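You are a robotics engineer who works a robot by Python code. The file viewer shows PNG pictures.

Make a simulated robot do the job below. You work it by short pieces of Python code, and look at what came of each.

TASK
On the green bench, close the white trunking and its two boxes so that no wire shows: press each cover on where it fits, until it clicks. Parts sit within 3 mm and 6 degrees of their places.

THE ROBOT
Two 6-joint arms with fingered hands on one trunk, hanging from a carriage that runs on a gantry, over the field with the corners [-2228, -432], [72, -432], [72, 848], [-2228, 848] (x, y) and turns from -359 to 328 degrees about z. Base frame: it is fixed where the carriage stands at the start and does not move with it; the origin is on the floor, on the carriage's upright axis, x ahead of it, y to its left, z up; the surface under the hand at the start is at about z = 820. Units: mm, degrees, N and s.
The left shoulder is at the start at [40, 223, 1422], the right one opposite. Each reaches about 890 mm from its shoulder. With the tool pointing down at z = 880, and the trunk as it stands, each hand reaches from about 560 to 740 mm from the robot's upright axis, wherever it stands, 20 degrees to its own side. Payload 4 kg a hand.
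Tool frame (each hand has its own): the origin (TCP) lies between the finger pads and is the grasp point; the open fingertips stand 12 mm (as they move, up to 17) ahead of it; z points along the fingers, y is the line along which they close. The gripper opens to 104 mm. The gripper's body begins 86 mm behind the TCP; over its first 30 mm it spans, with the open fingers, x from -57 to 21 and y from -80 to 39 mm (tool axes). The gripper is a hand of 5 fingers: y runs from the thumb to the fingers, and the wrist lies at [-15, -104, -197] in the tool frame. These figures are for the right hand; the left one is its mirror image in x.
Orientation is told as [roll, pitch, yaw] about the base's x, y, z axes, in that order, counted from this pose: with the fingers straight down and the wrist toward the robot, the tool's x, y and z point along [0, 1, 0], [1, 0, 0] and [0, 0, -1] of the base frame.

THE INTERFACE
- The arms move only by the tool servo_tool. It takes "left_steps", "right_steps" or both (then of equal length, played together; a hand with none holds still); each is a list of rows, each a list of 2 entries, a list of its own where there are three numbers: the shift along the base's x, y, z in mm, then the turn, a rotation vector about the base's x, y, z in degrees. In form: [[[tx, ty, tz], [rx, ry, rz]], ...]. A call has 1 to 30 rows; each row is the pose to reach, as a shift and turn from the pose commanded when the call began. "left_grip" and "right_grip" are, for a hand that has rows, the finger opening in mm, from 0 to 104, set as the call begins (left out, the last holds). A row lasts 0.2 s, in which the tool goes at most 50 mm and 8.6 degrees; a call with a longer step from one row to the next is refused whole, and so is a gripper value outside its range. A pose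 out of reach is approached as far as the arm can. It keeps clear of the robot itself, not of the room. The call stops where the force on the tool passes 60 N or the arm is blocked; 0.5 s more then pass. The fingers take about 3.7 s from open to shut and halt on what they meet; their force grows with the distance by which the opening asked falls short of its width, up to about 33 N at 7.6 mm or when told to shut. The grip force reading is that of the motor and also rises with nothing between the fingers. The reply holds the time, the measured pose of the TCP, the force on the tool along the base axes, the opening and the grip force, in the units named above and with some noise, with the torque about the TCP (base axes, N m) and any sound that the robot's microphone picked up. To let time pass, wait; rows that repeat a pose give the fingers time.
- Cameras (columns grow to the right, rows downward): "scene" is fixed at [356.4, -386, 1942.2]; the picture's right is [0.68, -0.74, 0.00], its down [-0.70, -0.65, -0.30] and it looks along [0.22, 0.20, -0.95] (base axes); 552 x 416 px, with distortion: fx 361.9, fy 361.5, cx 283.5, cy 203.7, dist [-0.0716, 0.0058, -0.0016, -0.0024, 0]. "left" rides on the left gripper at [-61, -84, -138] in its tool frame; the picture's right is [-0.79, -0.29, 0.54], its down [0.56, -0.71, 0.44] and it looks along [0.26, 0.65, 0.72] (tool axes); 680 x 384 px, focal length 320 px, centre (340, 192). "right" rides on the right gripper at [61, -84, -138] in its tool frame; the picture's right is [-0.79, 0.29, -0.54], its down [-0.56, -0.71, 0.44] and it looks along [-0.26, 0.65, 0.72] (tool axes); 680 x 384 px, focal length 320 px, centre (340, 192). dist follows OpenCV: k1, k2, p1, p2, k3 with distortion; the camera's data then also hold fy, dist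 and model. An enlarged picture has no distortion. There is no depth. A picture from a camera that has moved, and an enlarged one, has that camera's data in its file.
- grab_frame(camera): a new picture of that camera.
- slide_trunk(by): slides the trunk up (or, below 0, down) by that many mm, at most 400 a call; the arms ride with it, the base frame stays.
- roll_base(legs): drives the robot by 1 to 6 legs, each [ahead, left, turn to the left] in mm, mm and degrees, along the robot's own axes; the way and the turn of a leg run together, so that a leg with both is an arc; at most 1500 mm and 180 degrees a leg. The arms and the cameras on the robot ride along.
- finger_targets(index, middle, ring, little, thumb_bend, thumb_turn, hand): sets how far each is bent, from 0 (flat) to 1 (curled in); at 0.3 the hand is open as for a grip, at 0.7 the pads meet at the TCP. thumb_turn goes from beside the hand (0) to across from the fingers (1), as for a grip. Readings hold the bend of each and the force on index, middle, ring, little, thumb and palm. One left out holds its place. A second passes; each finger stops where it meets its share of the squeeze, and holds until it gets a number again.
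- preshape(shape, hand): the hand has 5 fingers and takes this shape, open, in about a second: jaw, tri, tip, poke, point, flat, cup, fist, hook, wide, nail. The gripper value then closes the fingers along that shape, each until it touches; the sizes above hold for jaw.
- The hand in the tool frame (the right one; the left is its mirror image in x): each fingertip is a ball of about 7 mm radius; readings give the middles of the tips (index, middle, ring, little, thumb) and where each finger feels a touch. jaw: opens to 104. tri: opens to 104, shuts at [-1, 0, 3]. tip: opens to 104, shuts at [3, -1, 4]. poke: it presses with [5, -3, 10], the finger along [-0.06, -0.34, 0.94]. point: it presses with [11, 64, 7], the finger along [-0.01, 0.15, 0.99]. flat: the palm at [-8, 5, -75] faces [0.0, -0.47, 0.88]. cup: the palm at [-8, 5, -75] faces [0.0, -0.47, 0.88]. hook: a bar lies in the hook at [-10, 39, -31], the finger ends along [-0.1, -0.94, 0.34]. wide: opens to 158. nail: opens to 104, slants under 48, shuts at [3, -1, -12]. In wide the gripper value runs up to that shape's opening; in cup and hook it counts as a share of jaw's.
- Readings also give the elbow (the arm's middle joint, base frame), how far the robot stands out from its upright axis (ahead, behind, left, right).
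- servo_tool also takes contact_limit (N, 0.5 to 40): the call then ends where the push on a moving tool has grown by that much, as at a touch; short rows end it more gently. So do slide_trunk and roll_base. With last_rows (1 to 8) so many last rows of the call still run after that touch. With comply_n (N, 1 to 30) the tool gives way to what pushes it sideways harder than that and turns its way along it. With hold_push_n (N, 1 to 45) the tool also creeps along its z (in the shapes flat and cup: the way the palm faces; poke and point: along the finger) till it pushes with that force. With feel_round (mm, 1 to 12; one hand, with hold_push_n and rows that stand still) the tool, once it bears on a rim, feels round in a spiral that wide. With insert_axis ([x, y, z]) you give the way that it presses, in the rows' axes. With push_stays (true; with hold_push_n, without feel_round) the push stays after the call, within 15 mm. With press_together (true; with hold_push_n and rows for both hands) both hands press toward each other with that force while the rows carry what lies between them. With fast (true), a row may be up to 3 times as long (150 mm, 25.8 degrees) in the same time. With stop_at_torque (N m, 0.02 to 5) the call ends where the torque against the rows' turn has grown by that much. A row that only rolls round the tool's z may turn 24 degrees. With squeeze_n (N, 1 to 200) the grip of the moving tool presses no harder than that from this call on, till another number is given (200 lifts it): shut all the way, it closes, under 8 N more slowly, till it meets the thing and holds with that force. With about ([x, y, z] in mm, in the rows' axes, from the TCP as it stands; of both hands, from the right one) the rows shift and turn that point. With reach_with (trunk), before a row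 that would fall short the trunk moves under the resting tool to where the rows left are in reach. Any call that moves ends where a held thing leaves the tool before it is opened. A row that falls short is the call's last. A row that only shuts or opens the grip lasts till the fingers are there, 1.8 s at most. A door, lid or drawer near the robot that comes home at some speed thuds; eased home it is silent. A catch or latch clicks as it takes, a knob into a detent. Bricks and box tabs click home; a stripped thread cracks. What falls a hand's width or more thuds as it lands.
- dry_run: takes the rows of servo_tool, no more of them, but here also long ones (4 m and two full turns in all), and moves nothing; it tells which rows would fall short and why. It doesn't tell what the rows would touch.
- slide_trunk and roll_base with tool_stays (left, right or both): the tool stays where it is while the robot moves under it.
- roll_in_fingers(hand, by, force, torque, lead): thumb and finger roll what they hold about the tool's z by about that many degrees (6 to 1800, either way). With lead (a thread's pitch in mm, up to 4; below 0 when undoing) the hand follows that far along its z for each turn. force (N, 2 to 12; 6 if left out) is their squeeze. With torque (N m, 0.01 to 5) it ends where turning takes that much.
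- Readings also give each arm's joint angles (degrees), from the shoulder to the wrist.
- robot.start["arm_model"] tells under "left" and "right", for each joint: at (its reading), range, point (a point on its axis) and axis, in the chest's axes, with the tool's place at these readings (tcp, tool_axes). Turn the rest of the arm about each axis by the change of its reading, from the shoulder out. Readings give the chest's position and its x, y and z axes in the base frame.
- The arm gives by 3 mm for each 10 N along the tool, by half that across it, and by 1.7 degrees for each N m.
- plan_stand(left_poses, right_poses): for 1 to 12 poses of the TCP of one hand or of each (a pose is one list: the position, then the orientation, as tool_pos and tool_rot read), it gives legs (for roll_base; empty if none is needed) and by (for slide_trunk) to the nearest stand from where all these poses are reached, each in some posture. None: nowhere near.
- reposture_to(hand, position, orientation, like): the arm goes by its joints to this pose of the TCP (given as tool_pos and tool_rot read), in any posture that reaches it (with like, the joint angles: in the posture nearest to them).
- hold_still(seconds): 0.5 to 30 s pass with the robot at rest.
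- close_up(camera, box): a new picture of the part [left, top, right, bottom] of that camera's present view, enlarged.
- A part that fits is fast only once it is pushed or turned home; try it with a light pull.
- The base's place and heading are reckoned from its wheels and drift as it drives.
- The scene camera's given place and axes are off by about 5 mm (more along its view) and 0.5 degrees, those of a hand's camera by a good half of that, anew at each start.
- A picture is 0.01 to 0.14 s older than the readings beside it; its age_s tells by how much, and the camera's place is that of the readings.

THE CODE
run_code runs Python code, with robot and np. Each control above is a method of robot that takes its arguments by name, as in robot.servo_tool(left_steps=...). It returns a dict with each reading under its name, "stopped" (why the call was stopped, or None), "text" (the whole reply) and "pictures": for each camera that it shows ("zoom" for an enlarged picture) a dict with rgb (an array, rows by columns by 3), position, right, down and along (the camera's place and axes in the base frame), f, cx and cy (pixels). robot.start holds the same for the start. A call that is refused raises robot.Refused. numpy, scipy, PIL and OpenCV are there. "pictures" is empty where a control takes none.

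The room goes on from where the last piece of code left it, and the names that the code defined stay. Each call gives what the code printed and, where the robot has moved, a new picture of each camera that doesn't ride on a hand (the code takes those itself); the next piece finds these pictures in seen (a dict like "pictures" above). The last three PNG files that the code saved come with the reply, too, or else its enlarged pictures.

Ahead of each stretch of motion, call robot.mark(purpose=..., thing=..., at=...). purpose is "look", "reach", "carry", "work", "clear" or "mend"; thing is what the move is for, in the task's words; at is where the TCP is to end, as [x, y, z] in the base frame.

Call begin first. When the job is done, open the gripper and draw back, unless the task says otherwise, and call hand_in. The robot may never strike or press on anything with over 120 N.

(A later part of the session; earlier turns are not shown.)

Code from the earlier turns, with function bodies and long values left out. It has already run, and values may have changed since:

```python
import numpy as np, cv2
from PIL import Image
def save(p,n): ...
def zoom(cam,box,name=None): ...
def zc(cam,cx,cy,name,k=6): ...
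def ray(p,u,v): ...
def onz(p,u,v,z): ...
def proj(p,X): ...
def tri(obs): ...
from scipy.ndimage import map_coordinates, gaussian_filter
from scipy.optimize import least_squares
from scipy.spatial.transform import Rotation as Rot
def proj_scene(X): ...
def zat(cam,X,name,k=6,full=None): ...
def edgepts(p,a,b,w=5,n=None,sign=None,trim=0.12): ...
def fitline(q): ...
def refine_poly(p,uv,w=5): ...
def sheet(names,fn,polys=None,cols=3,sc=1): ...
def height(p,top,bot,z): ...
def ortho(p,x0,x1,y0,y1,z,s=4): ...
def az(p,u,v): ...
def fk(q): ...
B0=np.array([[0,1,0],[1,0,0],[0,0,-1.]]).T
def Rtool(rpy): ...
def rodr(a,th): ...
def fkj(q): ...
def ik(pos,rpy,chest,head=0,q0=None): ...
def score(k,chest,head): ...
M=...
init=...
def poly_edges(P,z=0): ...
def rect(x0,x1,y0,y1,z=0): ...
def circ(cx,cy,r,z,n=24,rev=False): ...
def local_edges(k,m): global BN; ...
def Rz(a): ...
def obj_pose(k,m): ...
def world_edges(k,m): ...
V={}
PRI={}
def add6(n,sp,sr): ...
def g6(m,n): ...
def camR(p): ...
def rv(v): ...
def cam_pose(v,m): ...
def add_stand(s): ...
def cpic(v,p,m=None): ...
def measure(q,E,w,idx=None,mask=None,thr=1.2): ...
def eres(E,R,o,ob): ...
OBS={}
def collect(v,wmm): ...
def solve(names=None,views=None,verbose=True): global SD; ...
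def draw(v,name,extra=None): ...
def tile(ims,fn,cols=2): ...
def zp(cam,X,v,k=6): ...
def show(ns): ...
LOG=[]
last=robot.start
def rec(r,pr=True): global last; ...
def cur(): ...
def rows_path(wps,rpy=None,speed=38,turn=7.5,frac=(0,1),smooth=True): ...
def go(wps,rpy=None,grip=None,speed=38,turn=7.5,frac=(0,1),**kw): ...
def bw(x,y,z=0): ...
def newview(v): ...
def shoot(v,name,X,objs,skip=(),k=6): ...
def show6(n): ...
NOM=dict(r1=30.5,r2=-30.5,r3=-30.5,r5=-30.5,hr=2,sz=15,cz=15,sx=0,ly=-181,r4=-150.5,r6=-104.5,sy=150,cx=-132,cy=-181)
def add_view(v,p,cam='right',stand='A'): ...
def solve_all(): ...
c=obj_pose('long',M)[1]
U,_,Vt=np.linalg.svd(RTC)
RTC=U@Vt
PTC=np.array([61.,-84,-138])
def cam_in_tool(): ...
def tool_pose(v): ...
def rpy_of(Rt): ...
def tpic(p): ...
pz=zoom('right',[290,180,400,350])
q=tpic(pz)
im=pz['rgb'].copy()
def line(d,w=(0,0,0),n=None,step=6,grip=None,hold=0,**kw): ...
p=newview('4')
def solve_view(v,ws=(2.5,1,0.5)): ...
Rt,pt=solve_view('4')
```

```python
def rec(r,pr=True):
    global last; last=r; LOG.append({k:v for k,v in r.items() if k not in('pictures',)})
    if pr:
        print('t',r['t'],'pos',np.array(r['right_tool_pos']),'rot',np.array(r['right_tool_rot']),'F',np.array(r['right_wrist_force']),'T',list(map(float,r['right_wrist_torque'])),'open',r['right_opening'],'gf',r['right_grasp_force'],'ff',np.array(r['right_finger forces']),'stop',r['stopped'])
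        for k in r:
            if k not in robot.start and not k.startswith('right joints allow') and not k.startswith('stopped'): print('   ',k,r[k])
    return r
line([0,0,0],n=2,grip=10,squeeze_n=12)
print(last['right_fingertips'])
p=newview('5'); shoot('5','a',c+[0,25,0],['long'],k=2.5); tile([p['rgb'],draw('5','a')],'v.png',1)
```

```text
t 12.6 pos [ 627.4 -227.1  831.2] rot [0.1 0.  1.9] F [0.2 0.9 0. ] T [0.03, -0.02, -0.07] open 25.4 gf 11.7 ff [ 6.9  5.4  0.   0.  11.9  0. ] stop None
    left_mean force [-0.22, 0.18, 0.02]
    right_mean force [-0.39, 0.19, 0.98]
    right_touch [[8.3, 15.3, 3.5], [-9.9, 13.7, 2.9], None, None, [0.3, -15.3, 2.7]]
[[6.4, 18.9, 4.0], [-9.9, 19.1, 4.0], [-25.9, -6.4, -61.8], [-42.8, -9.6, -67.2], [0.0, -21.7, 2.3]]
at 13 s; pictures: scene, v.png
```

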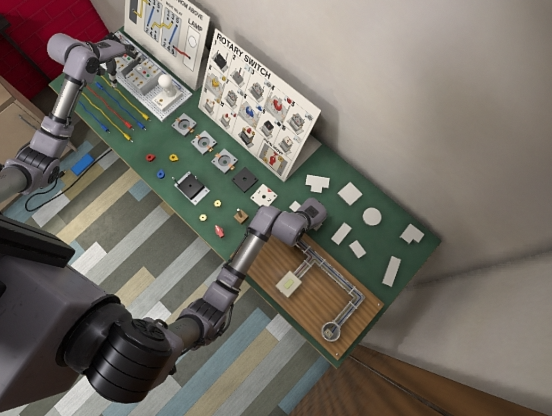

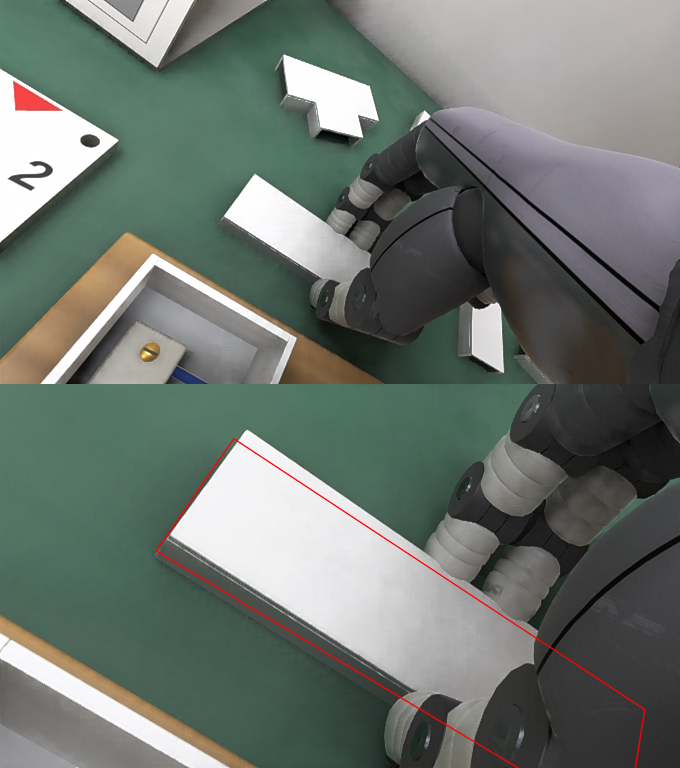

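```python
HELD={}
def held_RT(h): return rv(h[3:])@HELD['R0'],h[:3]
def set_held(k,v):
    Rt,pt=tool_pose(v); R,t=obj_pose(k,M); HELD.update(k=k,R0=Rt.T@R,h=np.r_[Rt.T@(t-pt),0,0,0])
def fit_held(pics,ws=(4,2,0.8,0.4),sig=(3,3,2,3,3,5)):
    E0=local_edges(HELD['k'],M); h0=HELD['h'].copy(); h=h0.copy(); Rc,oc=cam_in_tool()
    for w in ws:
        R,t=held_RT(h); E=E0@R.T+t
        obs=[measure(tpic(p),E,max(2.5,w*p['f']/165),thr=0.8) for p in pics]; ob=np.vstack(obs)
        def f(h):
            R,t=held_RT(h); return np.r_[eres(E0@R.T+t,Rc,oc,ob),(h-h0)/np.array(sig)]
        s=least_squares(f,h,loss='soft_l1',f_scale=2); s=least_squares(f,s.x,loss='cauchy',f_scale=2); h=s.x
    HELD['h']=h; HELD['obs']=obs; HELD['pics']=pics; sd=np.sqrt(np.diag(np.linalg.inv(s.jac.T@s.jac)))
    print('held',np.round(h,2).tolist(),'sd',np.round(sd,2).tolist(),'edges',sorted(set(ob[:,0].astype(int).tolist())),'res',np.round(np.percentile(np.abs(s.fun[:-6]),[50,90,100]),1))
def draw_held(i,im=None):
    p=HELD['pics'][i]; q=tpic(p); im=p['rgb'].copy() if im is None else im; R,t=held_RT(HELD['h'])
    for e in local_edges(HELD['k'],M)@R.T+t:
        a,b=np.round(np.clip(proj(q,e),-3e4,3e4)*16).astype(int); cv2.line(im,tuple(map(int,a)),tuple(map(int,b)),(0,200,0),1,cv2.LINE_AA,4)
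    for o in HELD['obs'][i]: cv2.circle(im,(int(round(o[4])),int(round(o[5]))),2,(255,0,255),-1)
    return im
def tzoom(X,k):
    c=proj(tpic(V['0']['full']),X); w,h=680/k,384/k; l=float(min(max(c[0]-w/2,0),680-w)); t=float(min(max(c[1]-h/2,0),384-h))
    return robot.close_up(camera='right',box=[l,t,l+w,t+h])['pictures']['zoom']
set_held('long','4'); fit_held([V['5']['pics']['a'][0],tzoom([50,0,2],5)]); V['5']['pics'].clear()
SLOT={'long':(0,-90.5,2,0),'med':(0,77.75,2,0),'mid':(-67.5,-181,2,90),'short':(-57.5,0,2,90),'T':(0,0,4.5,0),'L':(0,-181,4.5,0),'sq':(0,150,17,0),'round':(-132,-181,17,0)}
def slot(k): s=SLOT[k]; return Rz(M['byaw']+s[3]),bw(*s[:3])
def tool_for(k,up):
    Rs,ts=slot(k); Rh,th=held_RT(HELD['h']); Rt=Rs@Rh.T; return Rt,ts+[0,0,up]-Rt@th
Rg,pg=tool_for('long',22); print(pg,rpy_of(Rg))
robot.mark(purpose='carry',thing='long straight cover',at=tool_for('long',0)[1].tolist())
go([(627,-227,885),(pg[0],pg[1],890),pg],[0,0,rpy_of(Rg)[2]],speed=26,frac=(0.2,0.9))
p=newview('6'); shoot('6','a',bw(0,-45),['board'],k=2.5); 
fit_held([V['6']['pics']['a'][0],tzoom([50,0,2],5)])
tile([p['rgb'],draw_held(0,draw('6','a')),draw_held(1)],'v.png',2)
```

```text
held [0.85, 2.68, 2.26, 0.79, -0.15, 1.45] sd [0.04, 1.09, 1.82, 1.18, 0.29, 0.17] edges [1, 2, 3] res [0.5 0.9 0.9]
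[ 544.7 -425.9  874.5] [ 0.2 -0.8  1.2]
t 15.7 pos [ 545.2 -426.   874.8] rot [0.  0.  1.4] F [ 0.4 -0.9 -0.9] T [0.01, 0.01, 0.02] open 25.4 gf 12.0 ff [ 6.2  5.5  0.   0.  11.8  0.1] stop None
    right_touch [[6.2, 14.5, 3.1], [-10.5, 14.2, 3.1], None, None, [-0.3, -15.0, 3.4]]
held [3.37, 2.62, 2.25, 1.15, -1.33, 1.55] sd [0.03, 1.02, 1.73, 1.13, 0.46, 0.28] edges [1, 2, 3] res [0.4 0.8 1.2]
at 16 s; pictures: scene, v.png
```

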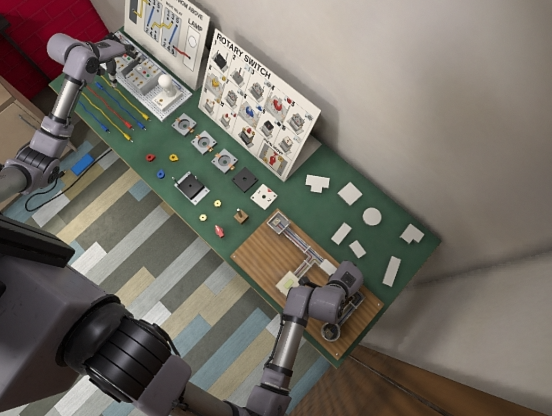

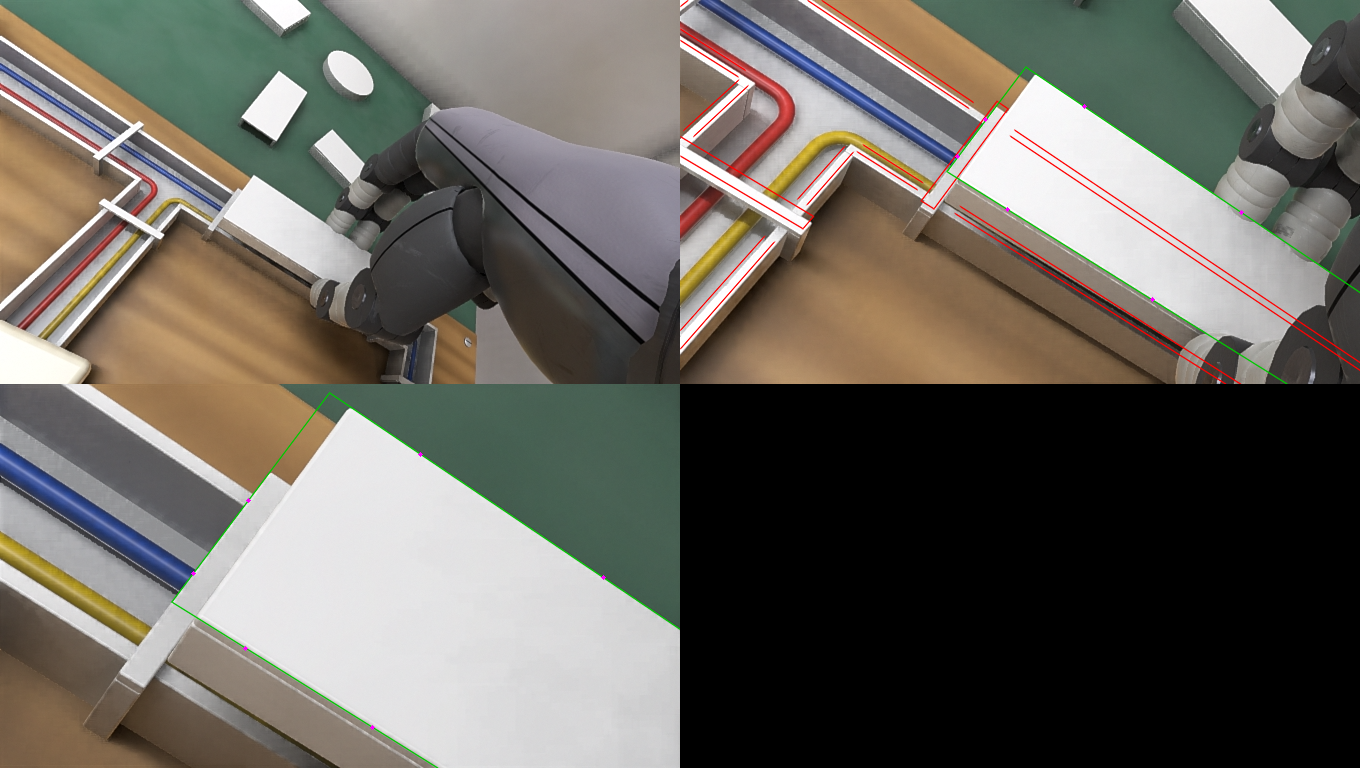

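```python
def measure(q,E,w,idx=None,mask=None,thr=1.2,free=()):
    g3=np.stack([gaussian_filter(q['rgb'][...,c].astype(float),0.8) for c in range(3)]); g=g3.mean(0); out=[]; s=np.arange(-w,w+.01,.25); H,W=g.shape
    for i in (range(len(E)) if idx is None else idx):
        if ((E[i]-q['position'])@q['along']).min()<20: continue
        a,b=proj(q,E[i]); L=np.linalg.norm(b-a)
        if L<4: continue
        t=(b-a)/L; nn=np.array([t[1],-t[0]]); tr=min(0.3,4/L); n=int(np.clip(L/2.5,5,150))
        C=a+(b-a)*np.linspace(tr,1-tr,n)[:,None]
        ok=(C[:,0]>w+2)&(C[:,1]>w+2)&(C[:,0]<W-w-3)&(C[:,1]<H-w-3); C=C[ok]
        if mask is not None and len(C): C=C[~mask[C[:,1].astype(int),C[:,0].astype(int)]]
        if len(C)<5: continue
        Q=C[:,None]+s[None,:,None]*nn; val=map_coordinates(g,[Q[...,1],Q[...,0]],order=3,prefilter=False); D=np.gradient(val,axis=1)
        if i in free:
            D3=np.array([np.gradient(map_coordinates(gc,[Q[...,1],Q[...,0]],order=3,prefilter=False),axis=1) for gc in g3]); D=np.sqrt(D**2+6*((D3-D)**2).mean(0))
        offs=[];pos=[]
        for c,d,vv in zip(C,D,val):
            j=np.argmax(d)
            if d[j]<(0.4 if i in free else thr) or j<2 or j>len(s)-3 or (i not in free and vv[min(j+8,len(s)-1)]<120): continue
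            lo,hi=max(0,j-6),min(len(s),j+7); ww=np.clip(d[lo:hi]-.6*d[j],0,None); offs.append(s[lo:hi]@ww/ww.sum()); pos.append((c-a)@t)
        if len(offs)<max(5,0.3*len(C)): continue
        offs=np.array(offs);pos=np.array(pos); best=None; rng=np.random.default_rng(0)
        for it in range(60):
            j,k=rng.choice(len(pos),2,replace=False); sl=(offs[j]-offs[k])/(pos[j]-pos[k])
            if abs(sl)>0.15: continue
            inl=np.abs(offs-offs[j]-sl*(pos-pos[j]))<0.55
            if best is None or inl.sum()>best.sum(): best=inl
        if best is None or best.sum()<max(5,0.3*len(C)): continue
        pf=np.polyfit(pos[best],offs[best],1); mu,sd=pos[best].mean(),pos[best].std()
        for x in(mu-sd,mu+sd):
            u=a+t*x+nn*np.polyval(pf,x); out.append((i,(u[0]-q['cx'])/q['f'],(u[1]-q['cy'])/q['f'],q['f']*min(1,np.sqrt(best.sum()/15))/(0.8 if i in free else 0.4),u[0],u[1]))
    return np.array(out).reshape(-1,6)
HH=dict(long=10,med=10,mid=10,short=10,T=12.5,L=12.5,sq=9,round=9)
# check the cover heights on the bench views
for v,n,k in [('4','a','long'),('3','a','long'),('3','e','long'),('2','long','long'),('4','T','T'),('2','T','T'),('1','sq','sq'),('0','sq','sq'),('0','round','round')]:
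    q=cpic(v,V[v]['pics'][n][0]); E=world_edges(k,M); R,o=cam_pose(v,M)
    vis=[i for i,e in enumerate(E) if np.cross(e[1]-e[0],[0,0,1])@(o-e[0])/np.linalg.norm(e[1]-e[0])>0.3*np.linalg.norm(o-e[0])]
    ob=measure(q,E-[0,0,HH[k]],6,idx=vis,free=vis)
    if len(ob): print(v,k,np.round(least_squares(lambda h:eres(E-[0,0,h[0]],R,o,ob),[10.],loss='soft_l1').x,2).tolist(),len(ob))
def hand_mask(p,poly=None):
    f0=V['0']['full']; poly=np.array(poly or [(325,222),(335,190),(365,150),(430,103),(680,103),(680,384),(600,384),(480,312),(420,335),(415,346),(350,346),(306,312),(305,285),(325,272),(365,272),(368,255)],float)
    u=(poly-[f0['cx'],f0['cy']])/f0['f']*p['f']+[p['cx'],p['cy']]; m=np.zeros(p['rgb'].shape[:2],np.uint8); cv2.fillPoly(m,[u.astype(np.int32)],1); return m>0
def held_mask(p):
    q=tpic(p); R,t=held_RT(HELD['h']); E=local_edges(HELD['k'],M); m=np.zeros(p['rgb'].shape[:2],np.uint8)
    for dz in np.linspace(0,HH[HELD['k']],14): cv2.fillPoly(m,[proj(q,(E.reshape(-1,3)-[0,0,dz])@R.T+t).astype(np.int32)],1)
    return cv2.dilate(m,np.ones((9,9)))>0
def held_edges():
    E=local_edges(HELD['k'],M); R,t=held_RT(HELD['h']); o=R.T@(cam_in_tool()[1]-t)
    vis=[i for i,e in enumerate(E) if np.cross(e[1]-e[0],[0,0,1])@(o-e[0])/np.linalg.norm(e[1]-e[0])>0.3*np.linalg.norm(o-e[0])]
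    opn={'T':(1,4,7),'L':(1,4),'sq':(),'round':()}.get(HELD['k'],(0,2)); vis=[i for i in vis if i not in opn]
    return np.concatenate([E,E[vis]-[0,0,HH[HELD['k']]]]),list(range(len(E),len(E)+len(vis)))
def fit_held(pics,ws=(4,2,0.8,0.4),sig=(3,3,2,3,3,5),poly=None,skip=()):
    E0,free=held_edges(); h0=HELD['h'].copy(); h=h0.copy(); Rc,oc=cam_in_tool()
    for w in ws:
        R,t=held_RT(h); E=E0@R.T+t
        idx=[i for i in range(len(E)) if (w<1.5 or i not in free) and i not in skip]
        obs=[measure(tpic(p),E,max(2.5,w*p['f']/165),idx=idx,thr=0.5,free=free,mask=hand_mask(p,poly)) for p in pics]; ob=np.vstack(obs)
        def f(h):
            R,t=held_RT(h); return np.r_[eres(E0@R.T+t,Rc,oc,ob),(h-h0)/np.array(sig)]
        s=least_squares(f,h,loss='soft_l1',f_scale=2); s=least_squares(f,s.x,loss='cauchy',f_scale=2); h=s.x
    HELD['h']=h; HELD['obs']=obs; HELD['pics']=pics; sd=np.sqrt(np.diag(np.linalg.inv(s.jac.T@s.jac)))
    print('held',np.round(h,2).tolist(),'sd',np.round(sd,2).tolist(),'edges',sorted(set(ob[:,0].astype(int).tolist())),'res',np.round(np.percentile(np.abs(s.fun[:-6]),[50,90,100]),1))
def draw_held(i,im=None):
    p=HELD['pics'][i]; q=tpic(p); im=p['rgb'].copy() if im is None else im; R,t=held_RT(HELD['h'])
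    for e in held_edges()[0]@R.T+t:
        a,b=np.round(np.clip(proj(q,e),-3e4,3e4)*16).astype(int); cv2.line(im,tuple(map(int,a)),tuple(map(int,b)),(0,200,0),1,cv2.LINE_AA,4)
    for o in HELD['obs'][i]: cv2.circle(im,(int(round(o[4])),int(round(o[5]))),2,(255,0,255),-1)
    return im
MASK={}
def collect(v,wmm):
    for name,(p,objs,skip) in V[v]['pics'].items():
        q=cpic(v,p)
        for k in objs:
            E=world_edges(k,M); dist=np.linalg.norm(E.mean((0,1))-q['position']) if k!='board' else np.linalg.norm(onz(q,p['rgb'].shape[1]/2,p['rgb'].shape[0]/2,846)-q['position'])
            idx=[i for i,n in enumerate(BN) if n not in skip] if k=='board' else None
            ob=measure(q,E,max(2.5,wmm*q['f']/dist),idx,mask=MASK.get((v,name)))
            if len(ob): OBS[(v,name,k)]=ob
            else: OBS.pop((v,name,k),None)
def set_masks(v,held=True,poly=None):
    for name,(p,_,_) in V[v]['pics'].items(): MASK[(v,name)]=hand_mask(p,poly)|held_mask(p) if held else hand_mask(p,poly)
HELD['h']=np.array([0.85,2.68,2.26,0.79,-0.15,1.45]); fit_held(HELD['pics']+[tzoom([25,-10,4],5)],ws=(1,0.6,0.4))
shoot('6','b',bw(-8,5),['board'],k=3); shoot('6','c',bw(0,70),['board'],k=3); shoot('6','d',bw(-50,0),['board'],k=3); shoot('6','e',bw(-15,-180),['board'],k=5)
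shoot('6','f',obj_pose('mid',M)[1],['mid'],k=4); shoot('6','g',obj_pose('round',M)[1],['round'],k=5)
set_masks('6'); solve_view('6'); solve_all()
for n in ['he']+['v_%s_'%v for v in '012346']: show6(n)
def err(v):
    Rt,pt=tool_pose(v); Rh,th=held_RT(HELD['h']); Rs,ts=slot(HELD['k']); e=pt+Rt@th-ts; w=np.degrees(Rot.from_matrix(Rt@Rh@Rs.T).as_rotvec())
    print('cover - slot',np.round(e,2).tolist(),'rot',np.round(w,2).tolist()); return e,w,Rt@th
err('6')
tile([draw('6','b'),draw_held(0,draw('6','a')),draw_held(1),draw_held(2)],'v.png',2)
```

```text
4 long [10.68] 2
3 long [10.67] 2
3 long [10.74] 2
4 T [13.64] 6
2 T [13.5] 8
1 sq [10.1] 2
0 sq [10.09] 2
0 round [10.24] 16
held [0.9, 1.46, 0.37, 2.45, -0.87, 1.32] sd [0.03, 0.19, 0.32, 0.19, 0.26, 0.15] edges [1, 2, 3, 4] res [0.3 0.7 0.9]
n 244 median 0.1 px; outl 0
tool [543.78, -425.13, 875.25] [0.06, -0.04, 1.47] corr [0.75, 0.35, 0.16, 0.06, -0.11, 0.03]
n 1506 median 0.07 px; outl 3
he [0.47, -1.6, 0.87, -0.37, -0.12, -0.07] [1.71, 1.79, 1.57, 0.08, 0.07, 0.11]
v_0_ [-0.03, 0.05, -0.42, 0.0, 0.07, -0.0] [0.59, 0.59, 0.28, 0.03, 0.03, 0.06]
v_1_ [0.12, -0.16, 0.21, 0.01, -0.03, 0.04] [0.34, 0.34, 0.31, 0.04, 0.04, 0.03]
v_2_ [-0.54, 0.03, 0.13, -0.02, -0.01, -0.05] [0.32, 0.31, 0.3, 0.04, 0.04, 0.03]
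v_3_ [0.02, -0.19, 0.03, -0.02, 0.03, 0.07] [0.32, 0.31, 0.28, 0.05, 0.04, 0.03]
v_4_ [0.31, -0.1, -0.1, -0.03, 0.0, -0.07] [0.31, 0.31, 0.28, 0.05, 0.04, 0.03]
v_6_ [0.42, 0.43, 0.22, 0.05, -0.05, 0.02] [0.51, 0.35, 0.28, 0.04, 0.04, 0.04]
cover - slot [-2.2, 0.75, 24.46] rot [-0.93, 2.43, 0.44]
at 16 s; pictures: v.png
```

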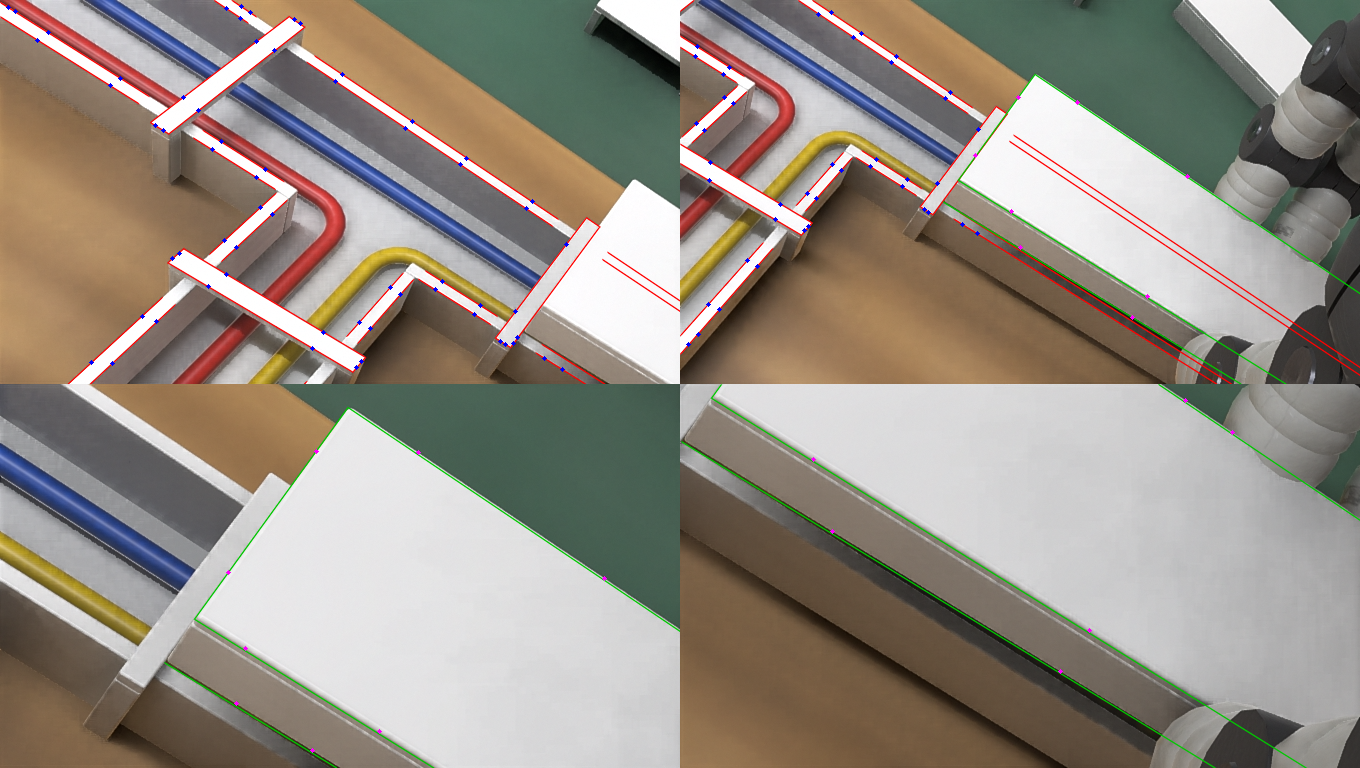

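```python
HH.update(long=10.75,med=10.75,mid=10.75,short=10.75,T=13.55,L=13.55,sq=10.1,round=10.1)
fit_held(HELD['pics'],ws=(0.8,0.6,0.4)); err('6')
show([k+'_z' for k in init]+['bz','bx','by','byaw','cw','w','t','rl','rt','long_l','med_l','mid_l','short_l','qh','rr','sh','cr','tw','ta'])
q=cpic('6',V['6']['pics']['b'][0]); print(height(q,(166,134),(168,184),M['bz']+2))
```

```text
held [0.83, 2.94, 2.57, 1.03, -0.92, 1.4] sd [0.03, 0.18, 0.31, 0.19, 0.28, 0.16] edges [1, 2, 3, 4] res [0.2 0.8 1. ]
cover - slot [-0.71, 0.72, 22.25] rot [-0.97, 1.02, 0.36]
{'long_z': (829.17, 1.13), 'med_z': (829.51, 1.17), 'mid_z': (829.38, 1.14), 'short_z': (829.45, 1.14), 'sq_z': (828.79, 1.14), 'T_z': (832.32, 1.13), 'L_z': (833.04, 0.96), 'round_z': (828.69, 1.14), 'bz': (848.42, 1.13), 'bx': (547.18, 1.91), 'by': (-334.41, 1.91), 'byaw': (-0.15, 0.15), 'cw': (14.97, 0.02), 'w': (12.48, 0.01), 't': (1.95, 0.01), 'rl': (14.99, 0.01), 'rt': (1.48, 0.01), 'long_l': (57.92, 0.03), 'med_l': (45.13, 0.06), 'mid_l': (34.9, 0.04), 'short_l': (24.9, 0.05), 'qh': (28.93, 0.04), 'rr': (29.42, 0.03), 'sh': (26.49, 0.02), 'cr': (26.47, 0.03), 'tw': (17.48, 0.02), 'ta': (38.03, 0.03)}
16.763311617122895
at 16 s; pictures: none, as the robot has not moved
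```

```python
def approach(v,up,gain=1,**kw):
    e,w,off=err(v); d=-e+[0,0,up]; d=d-(rv(-w)@off-off)
    return line(d,-w*gain,**kw)
def check(v,bpts,hpts,skip=(),ws=(0.8,0.5,0.4),poly=None,hskip=(),vws=(2,0.8,0.4)):
    p=newview(v)
    for i,(X,k) in enumerate(bpts): shoot(v,'b%d'%i,bw(*X),['board'],skip=skip,k=k)
    fit_held([tzoom(X,k) for X,k in hpts],ws=ws,poly=poly,skip=hskip)
    set_masks(v,poly=poly); solve_view(v,vws); r=err(v)
    tile([p['rgb'],draw(v,list(V[v]['pics'])[0]),draw_held(0),HELD['pics'][1]['rgb']],'v.png',2); return r
approach('6',12.5,step=4)
BP=[((0,-45),2.5),((-8,5),3),((0,70),3),((-50,0),3),((-15,-180),5)]; HP=[((30,0,2),2.5),((50,0,2),5),((25,-10,4),5)]
check('7',BP,HP)
```

```text
cover - slot [-0.71, 0.72, 22.25] rot [-0.97, 1.02, 0.36]
t 16.7 pos [ 545.5 -425.6  865.1] rot [ 0.9 -0.9  0.8] F [ 0.1 -0.3 -0.1] T [0.02, 0.02, -0.01] open 25.4 gf 11.8 ff [ 6.3  5.6  0.   0.  11.8  0.1] stop None
    right_touch [[7.6, 15.4, 3.3], [-9.7, 13.5, 3.1], None, None, [0.4, -15.0, 2.7]]
held [0.84, 2.99, 2.67, 0.91, -1.0, 1.45] sd [0.03, 0.18, 0.31, 0.18, 0.28, 0.15] edges [1, 2, 3, 4] res [0.2 1.  1.5]
n 176 median 0.09 px; outl 0
tool [543.92, -425.54, 865.6] [0.87, -0.81, 0.93] corr [-0.68, 1.05, 0.0, 0.04, 0.03, 0.01]
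cover - slot [-0.01, 0.3, 12.56] rot [-0.21, 0.09, -0.2]
at 17 s; pictures: scene, v.png
```

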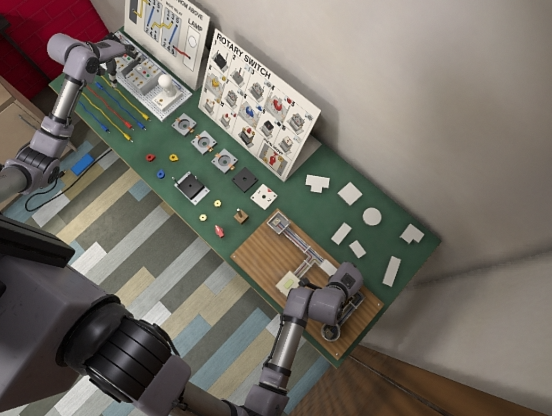

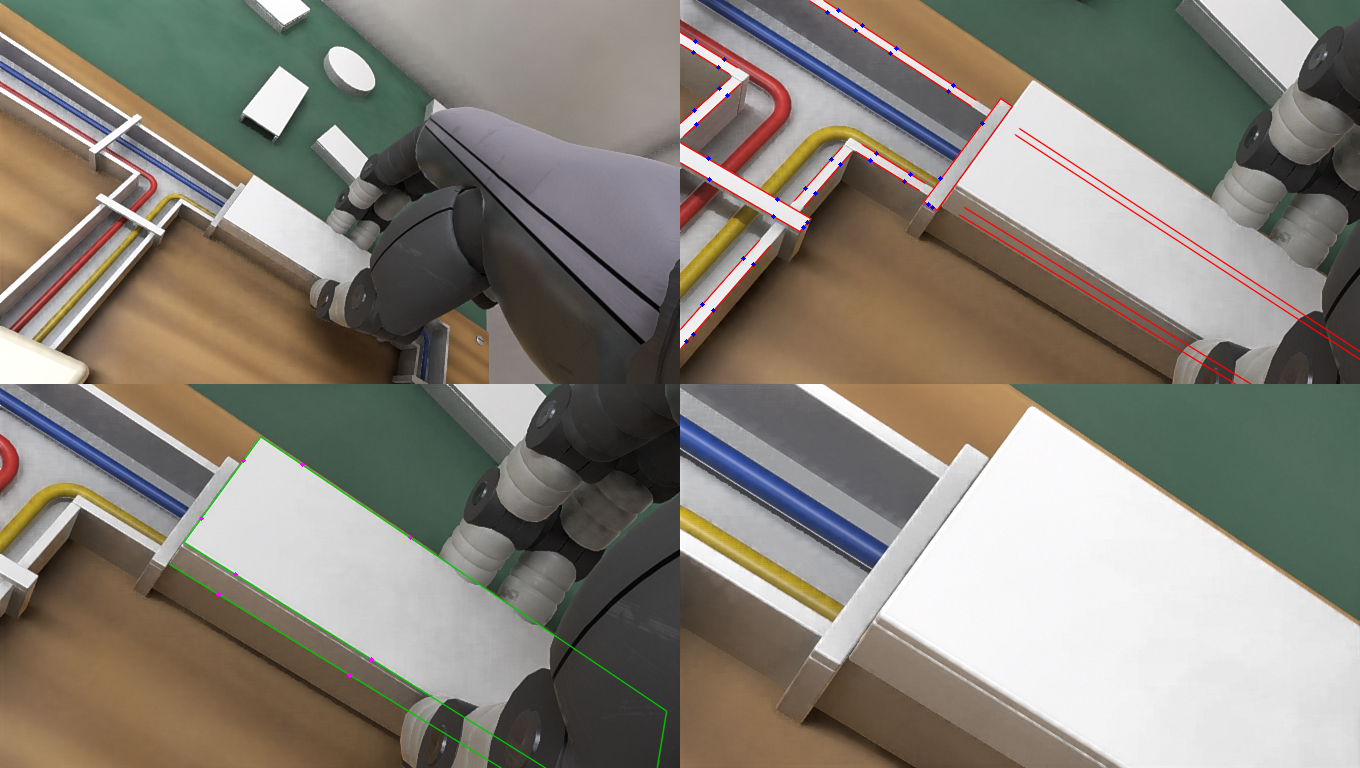

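```python
e,w,off=err('7')
def insert(v,up=-0.5,lim=4,step=1.5):
    e,w,off=err(v); d=-e+[0,0,up]; n=int(np.ceil(abs(d[2])/step))
    rows=[[[d[0],d[1],d[2]*i/n],(-w).tolist()] for i in range(1,n+1)]
    return rec(robot.servo_tool(right_steps=rows,contact_limit=lim))
insert('7')
check('8',BP,HP,ws=(1.4,0.8,0.4))
```

```text
cover - slot [-0.01, 0.3, 12.56] rot [-0.21, 0.09, -0.2]
cover - slot [-0.01, 0.3, 12.56] rot [-0.21, 0.09, -0.2]
t 19.3 pos [ 545.7 -426.7  853. ] rot [ 0.9 -0.9  0.9] F [ 0.   0.4 -0.2] T [0.0, -0.01, -0.01] open 25.4 gf 12.5 ff [ 6.4  5.5  0.1  0.1 11.9  0. ] stop stopped in row 9 (right hand): the force on the tool changed by as much as was asked; the commanded pose now lies on the row's line, as far along as the tool got
    right_touch [[7.6, 14.1, 3.5], [-9.9, 13.3, 3.7], None, None, [0.2, -15.8, 3.1]]
    heard snap
held [1.02, 0.5, -1.13, 3.06, -0.54, 1.39] sd [0.03, 0.21, 0.35, 0.2, 0.28, 0.16] edges [1, 2, 3, 4] res [0.4 1.  1.1]
n 170 median 0.08 px; outl 0
tool [544.47, -426.0, 852.47] [0.86, -0.85, 0.94] corr [-0.93, 0.6, -0.38, 0.03, 0.04, -0.01]
cover - slot [-2.0, -0.08, 3.21] rot [0.23, 2.2, -0.12]
at 19 s; pictures: scene, v.png
```

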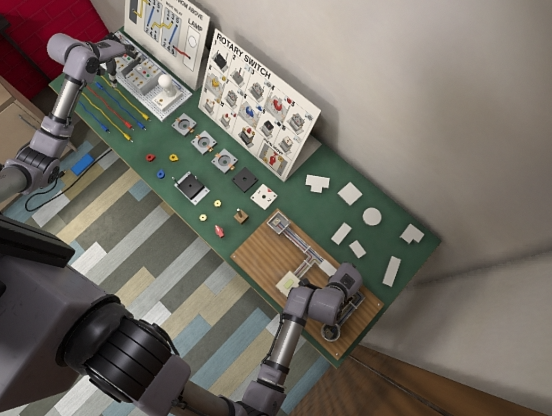

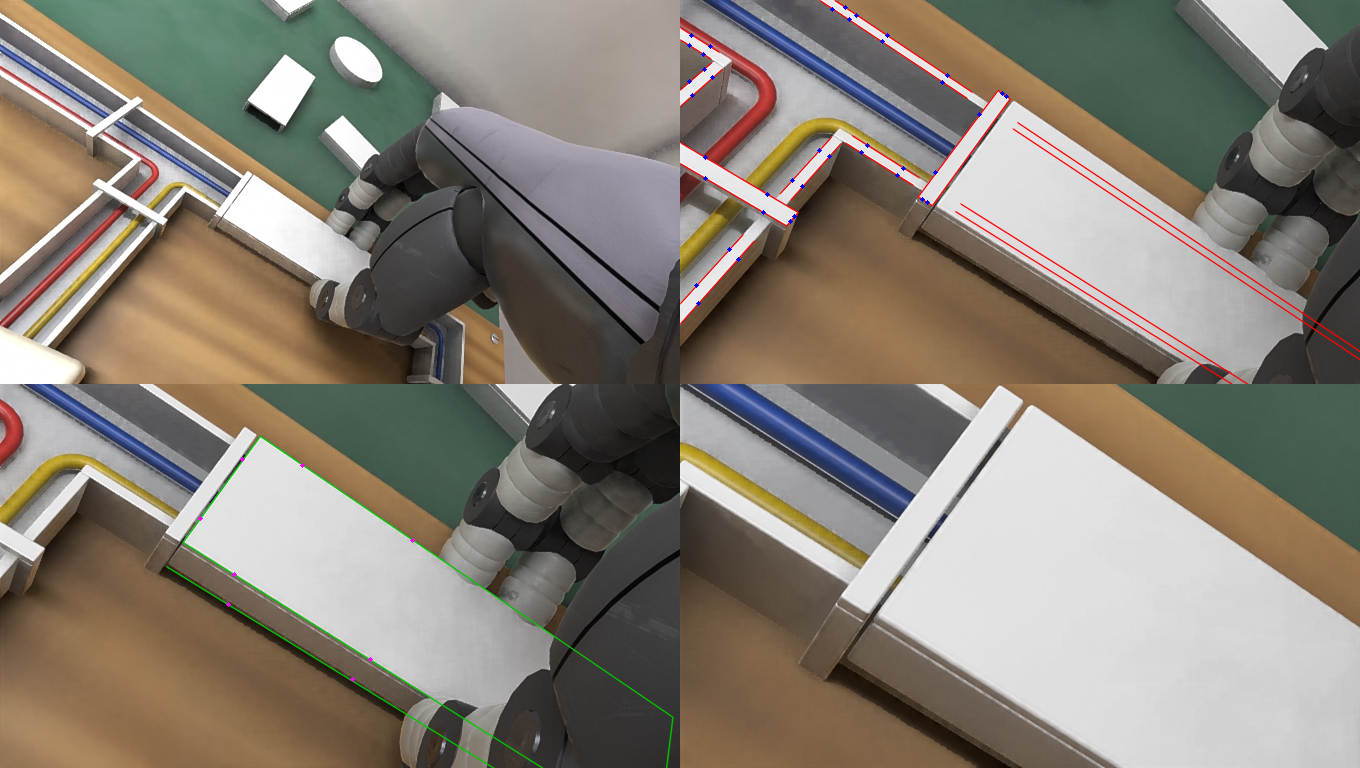

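```python
robot.mark(purpose='work',thing='long straight cover',at=[545,-426,854])
line([0,0,1.2],n=2,hold=2)
HELD['h']=np.array([0.84, 2.99, 2.67, 0.91, -1.0, 1.45])
check('9',BP,HP,ws=(0.8,0.4),hskip=(4,))
```

```text
t 20.5 pos [ 545.2 -426.5  854.6] rot [ 0.9 -0.9  0.8] F [ 1.2  0.5 -1.6] T [-0.06, 0.02, -0.02] open 23.1 gf 12.0 ff [ 6.5  5.2  0.   0.1 10.8  0.1] stop None
    left_mean force [0.08, 0.11, 0.1]
    right_mean force [0.94, 0.21, -1.94]
    right_touch [[6.6, 14.3, 3.7], [-10.0, 14.1, 3.5], None, None, [-1.6, -15.6, 2.3]]
held [0.75, 2.4, 2.83, 0.98, -0.69, 1.43] sd [0.04, 1.02, 1.73, 1.13, 0.27, 0.16] edges [1, 2, 3] res [0.2 0.8 0.8]
n 174 median 0.08 px; outl 0
tool [544.45, -425.79, 853.23] [0.85, -0.86, 0.91] corr [-0.85, -0.12, 1.14, 0.07, 0.08, 0.1]
cover - slot [-0.06, -0.05, 0.03] rot [0.08, 0.11, -0.21]
at 21 s; pictures: scene, v.png
```

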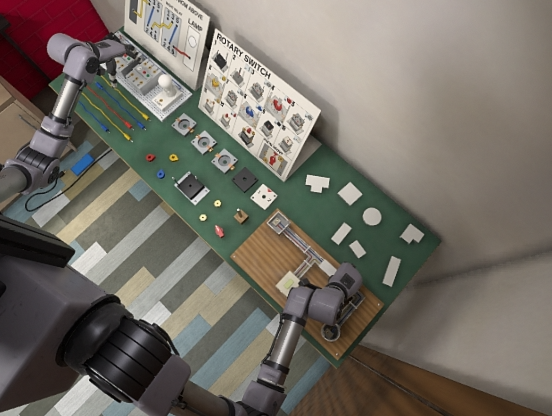

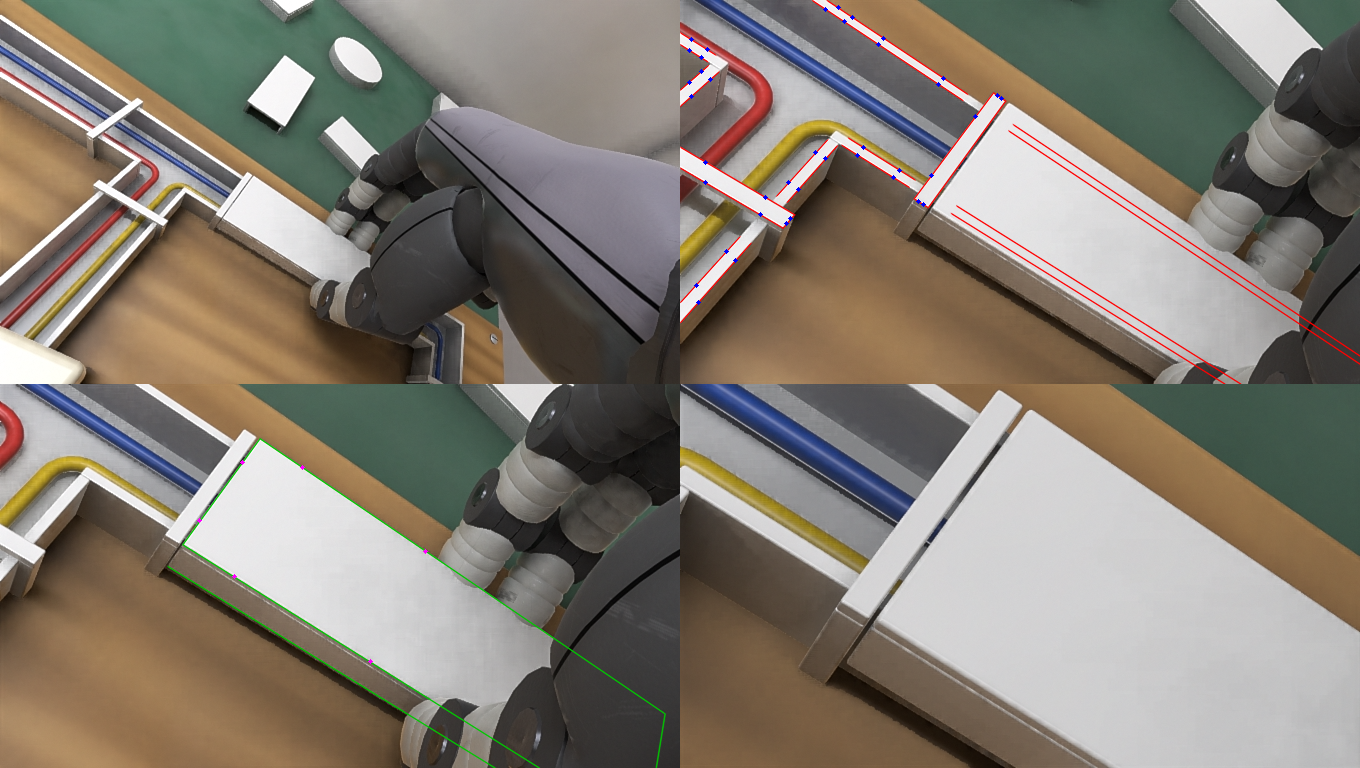

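```python
print('switch',tri([('sb',178,301),('rall',147,268)]),tri([('sb',184,222),('rall',147,220)]),tri([('sb',100,314),('rall',85,291)]))
robot.mark(purpose='clear',thing='long straight cover',at=[545,-426,880])
line([0,0,0],n=1,grip=44)
def grasp_pose(k,off=(0,0),dyaw=0,gy=2.6,gyaw=1.2):
    R,t=obj_pose(k,M); yaw=M[k+'_yaw']+dyaw+gyaw; p=t+R@[off[0],off[1],0]-Rtool([0,0,yaw])@[0,gy,0]; return p,yaw
p,yaw=grasp_pose('med'); print(p,yaw)
robot.mark(purpose='reach',thing='90 mm straight cover',at=[p[0],p[1],832])
c0=cur()[0]
go([c0+[0,0,35],(p[0],p[1],885),(p[0],p[1],853)],[0,0,yaw],speed=30,frac=(0.12,0.95))
pf=newview('10'); c=obj_pose('med',M)[1]
shoot('10','a',c+Rz(yaw)@[0,22,0],['med'],k=2.5); shoot('10','L',obj_pose('L',M)[1],['L'],k=3);  shoot('10','b',bw(0,-170),['board'],skip=('long',),k=4)
set_masks('10',held=False); solve_view('10')
tile([pf['rgb']]+[draw('10',n) for n in V['10']['pics']],'v.png')
```

```text
switch (array([ 437.4, -332.3,  841.9]), [0.4, 0.4]) (array([ 467.9, -308.5,  848.2]), [0.3, 0.3]) (array([ 406.1, -307.8,  839.3]), [0.4, 0.4])
t 22.1 pos [ 545.3 -426.3  854.6] rot [ 0.9 -0.9  0.8] F [ 0.  -1.2  0.7] T [0.01, 0.02, -0.04] open 43.4 gf 0.1 ff [0.  0.  0.  0.  0.  0.1] stop None
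    left_mean force [0.08, -0.02, -0.15]
    right_mean force [0.49, 0.08, -0.44]
[ 677.  -538.4  829.5] -69.47983556318889
t 25.5 pos [ 677.6 -539.2  854.2] rot [  0.3   0.  -68.8] F [-1.3 -0.7 -0.2] T [0.0, -0.03, 0.01] open 43.5 gf 0.0 ff [0.  0.  0.1 0.  0.1 0. ] stop None
n 8 median 0.23 px; outl 0
tool [677.85, -538.84, 852.58] [0.29, 0.13, -68.67] corr [1.48, 1.44, -0.42, 0.04, -0.02, 0.12]
at 26 s; pictures: scene, v.png
```

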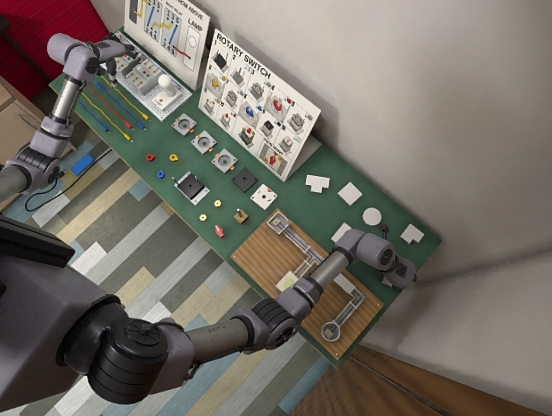

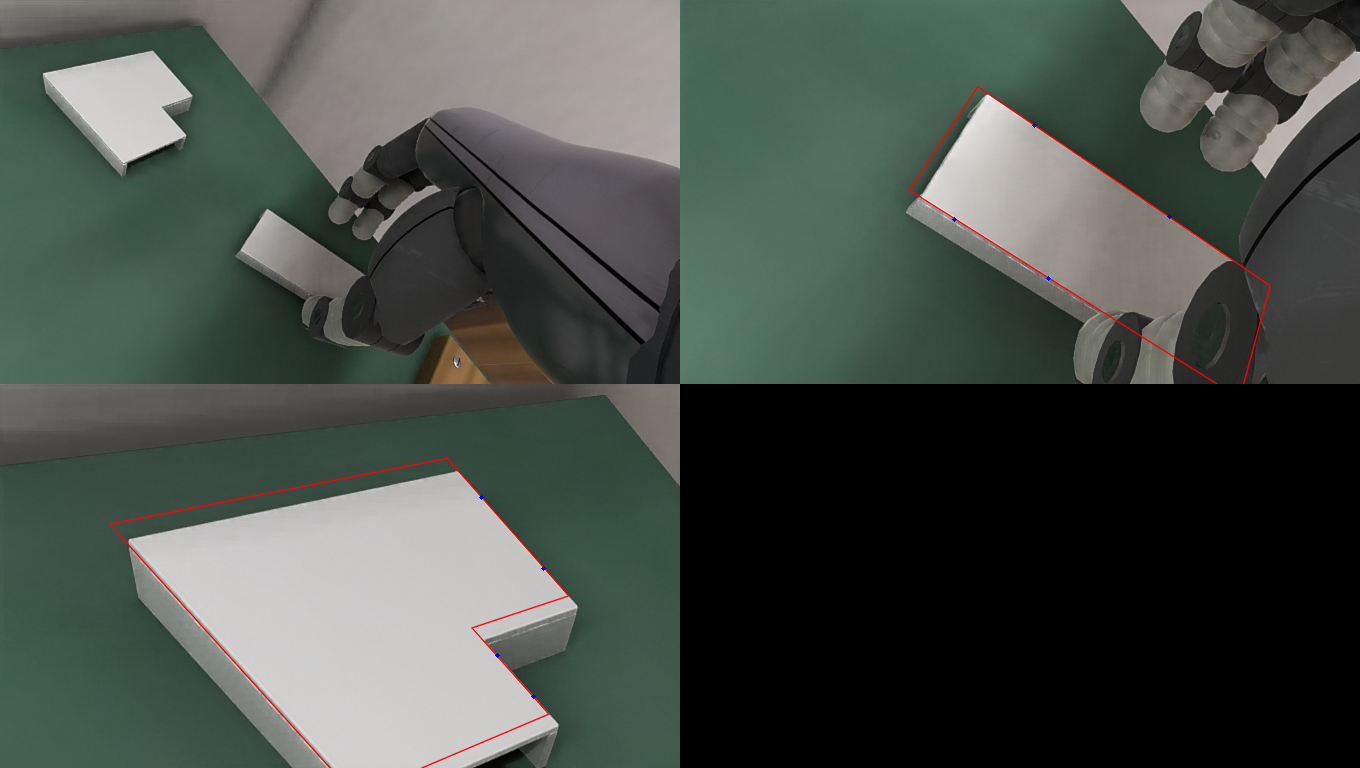

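```python
for w in (7,2,0.6): collect('10',w); solve_all()
for n in ['he']+['v_%s_'%v for v in V if v!='S']: show6(n)
show(['bx','by','bz','byaw','med_x','med_y','med_z','med_yaw','L_x','L_y','L_z','L_yaw'])
Rt,pt=tool_pose('10'); print(pt,rpy_of(Rt))
Rt9,pt9=tool_pose('9'); print('long in tool',Rt9.T@(slot('long')[1]-pt9),rpy_of(Rt9)); print('touch',tool_pose('4')[1],M['long_z'])
tile([draw('10',n) for n in V['10']['pics']]+[V['8']['pics']['b3'][0]['rgb'],V['0']['pics']['x2'][0]['rgb']],'v.png')
```

```text
n 2042 median 0.08 px; outl 7
n 2044 median 0.08 px; outl 5
n 2044 median 0.08 px; outl 3
he [-1.77, -0.24, -2.41, -0.33, -0.19, -0.14] [0.71, 0.73, 0.79, 0.06, 0.06, 0.08]
v_0_ [-0.01, 0.03, -0.49, -0.01, 0.06, -0.0] [0.59, 0.59, 0.23, 0.03, 0.03, 0.06]
v_1_ [0.26, -0.33, 0.16, 0.0, -0.04, 0.04] [0.33, 0.3, 0.28, 0.04, 0.04, 0.03]
v_2_ [-0.4, -0.11, 0.08, -0.03, -0.02, -0.06] [0.31, 0.27, 0.26, 0.03, 0.04, 0.03]
v_3_ [0.13, -0.32, -0.04, -0.03, 0.02, 0.07] [0.3, 0.27, 0.24, 0.05, 0.04, 0.03]
v_4_ [0.42, -0.22, -0.18, -0.04, -0.01, -0.08] [0.3, 0.26, 0.23, 0.05, 0.04, 0.03]
v_5_ [0.0, 0.0, 0.0, 0.0, 0.0, 0.0] [0.7, 0.7, 0.7, 0.08, 0.08, 0.08]
v_6_ [0.83, 0.17, 0.12, 0.02, -0.07, 0.01] [0.31, 0.26, 0.23, 0.03, 0.03, 0.03]
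v_7_ [-0.28, 0.76, -0.06, 0.02, 0.01, -0.0] [0.32, 0.26, 0.23, 0.03, 0.04, 0.03]
v_8_ [-0.52, 0.31, -0.44, 0.01, 0.02, -0.02] [0.32, 0.26, 0.23, 0.03, 0.04, 0.03]
v_9_ [-0.45, -0.42, 1.09, 0.05, 0.06, 0.09] [0.31, 0.26, 0.23, 0.03, 0.04, 0.03]
v_10_ [0.42, 0.22, -0.11, 0.01, -0.03, -0.0] [0.67, 0.67, 0.4, 0.07, 0.07, 0.06]
{'bx': (543.75, 0.69), 'by': (-332.79, 0.66), 'bz': (848.87, 0.81), 'byaw': (-0.06, 0.11), 'med_x': (674.77, 0.67), 'med_y': (-539.02, 0.74), 'med_z': (830.0, 0.8), 'med_yaw': (-70.57, 0.14), 'L_x': (817.54, 0.67), 'L_y': (-506.87, 0.9), 'L_z': (832.73, 0.78), 'L_yaw': (92.73, 0.15)}
[ 676.6 -540.1  852.9] [  0.3   0.1 -68.8]
long in tool [ 2.8 -1.2  2.4] [ 0.8 -0.9  0.9]
touch [ 627.1 -226.3  831.8] 829.6014981958858
at 26 s; pictures: v.png
```

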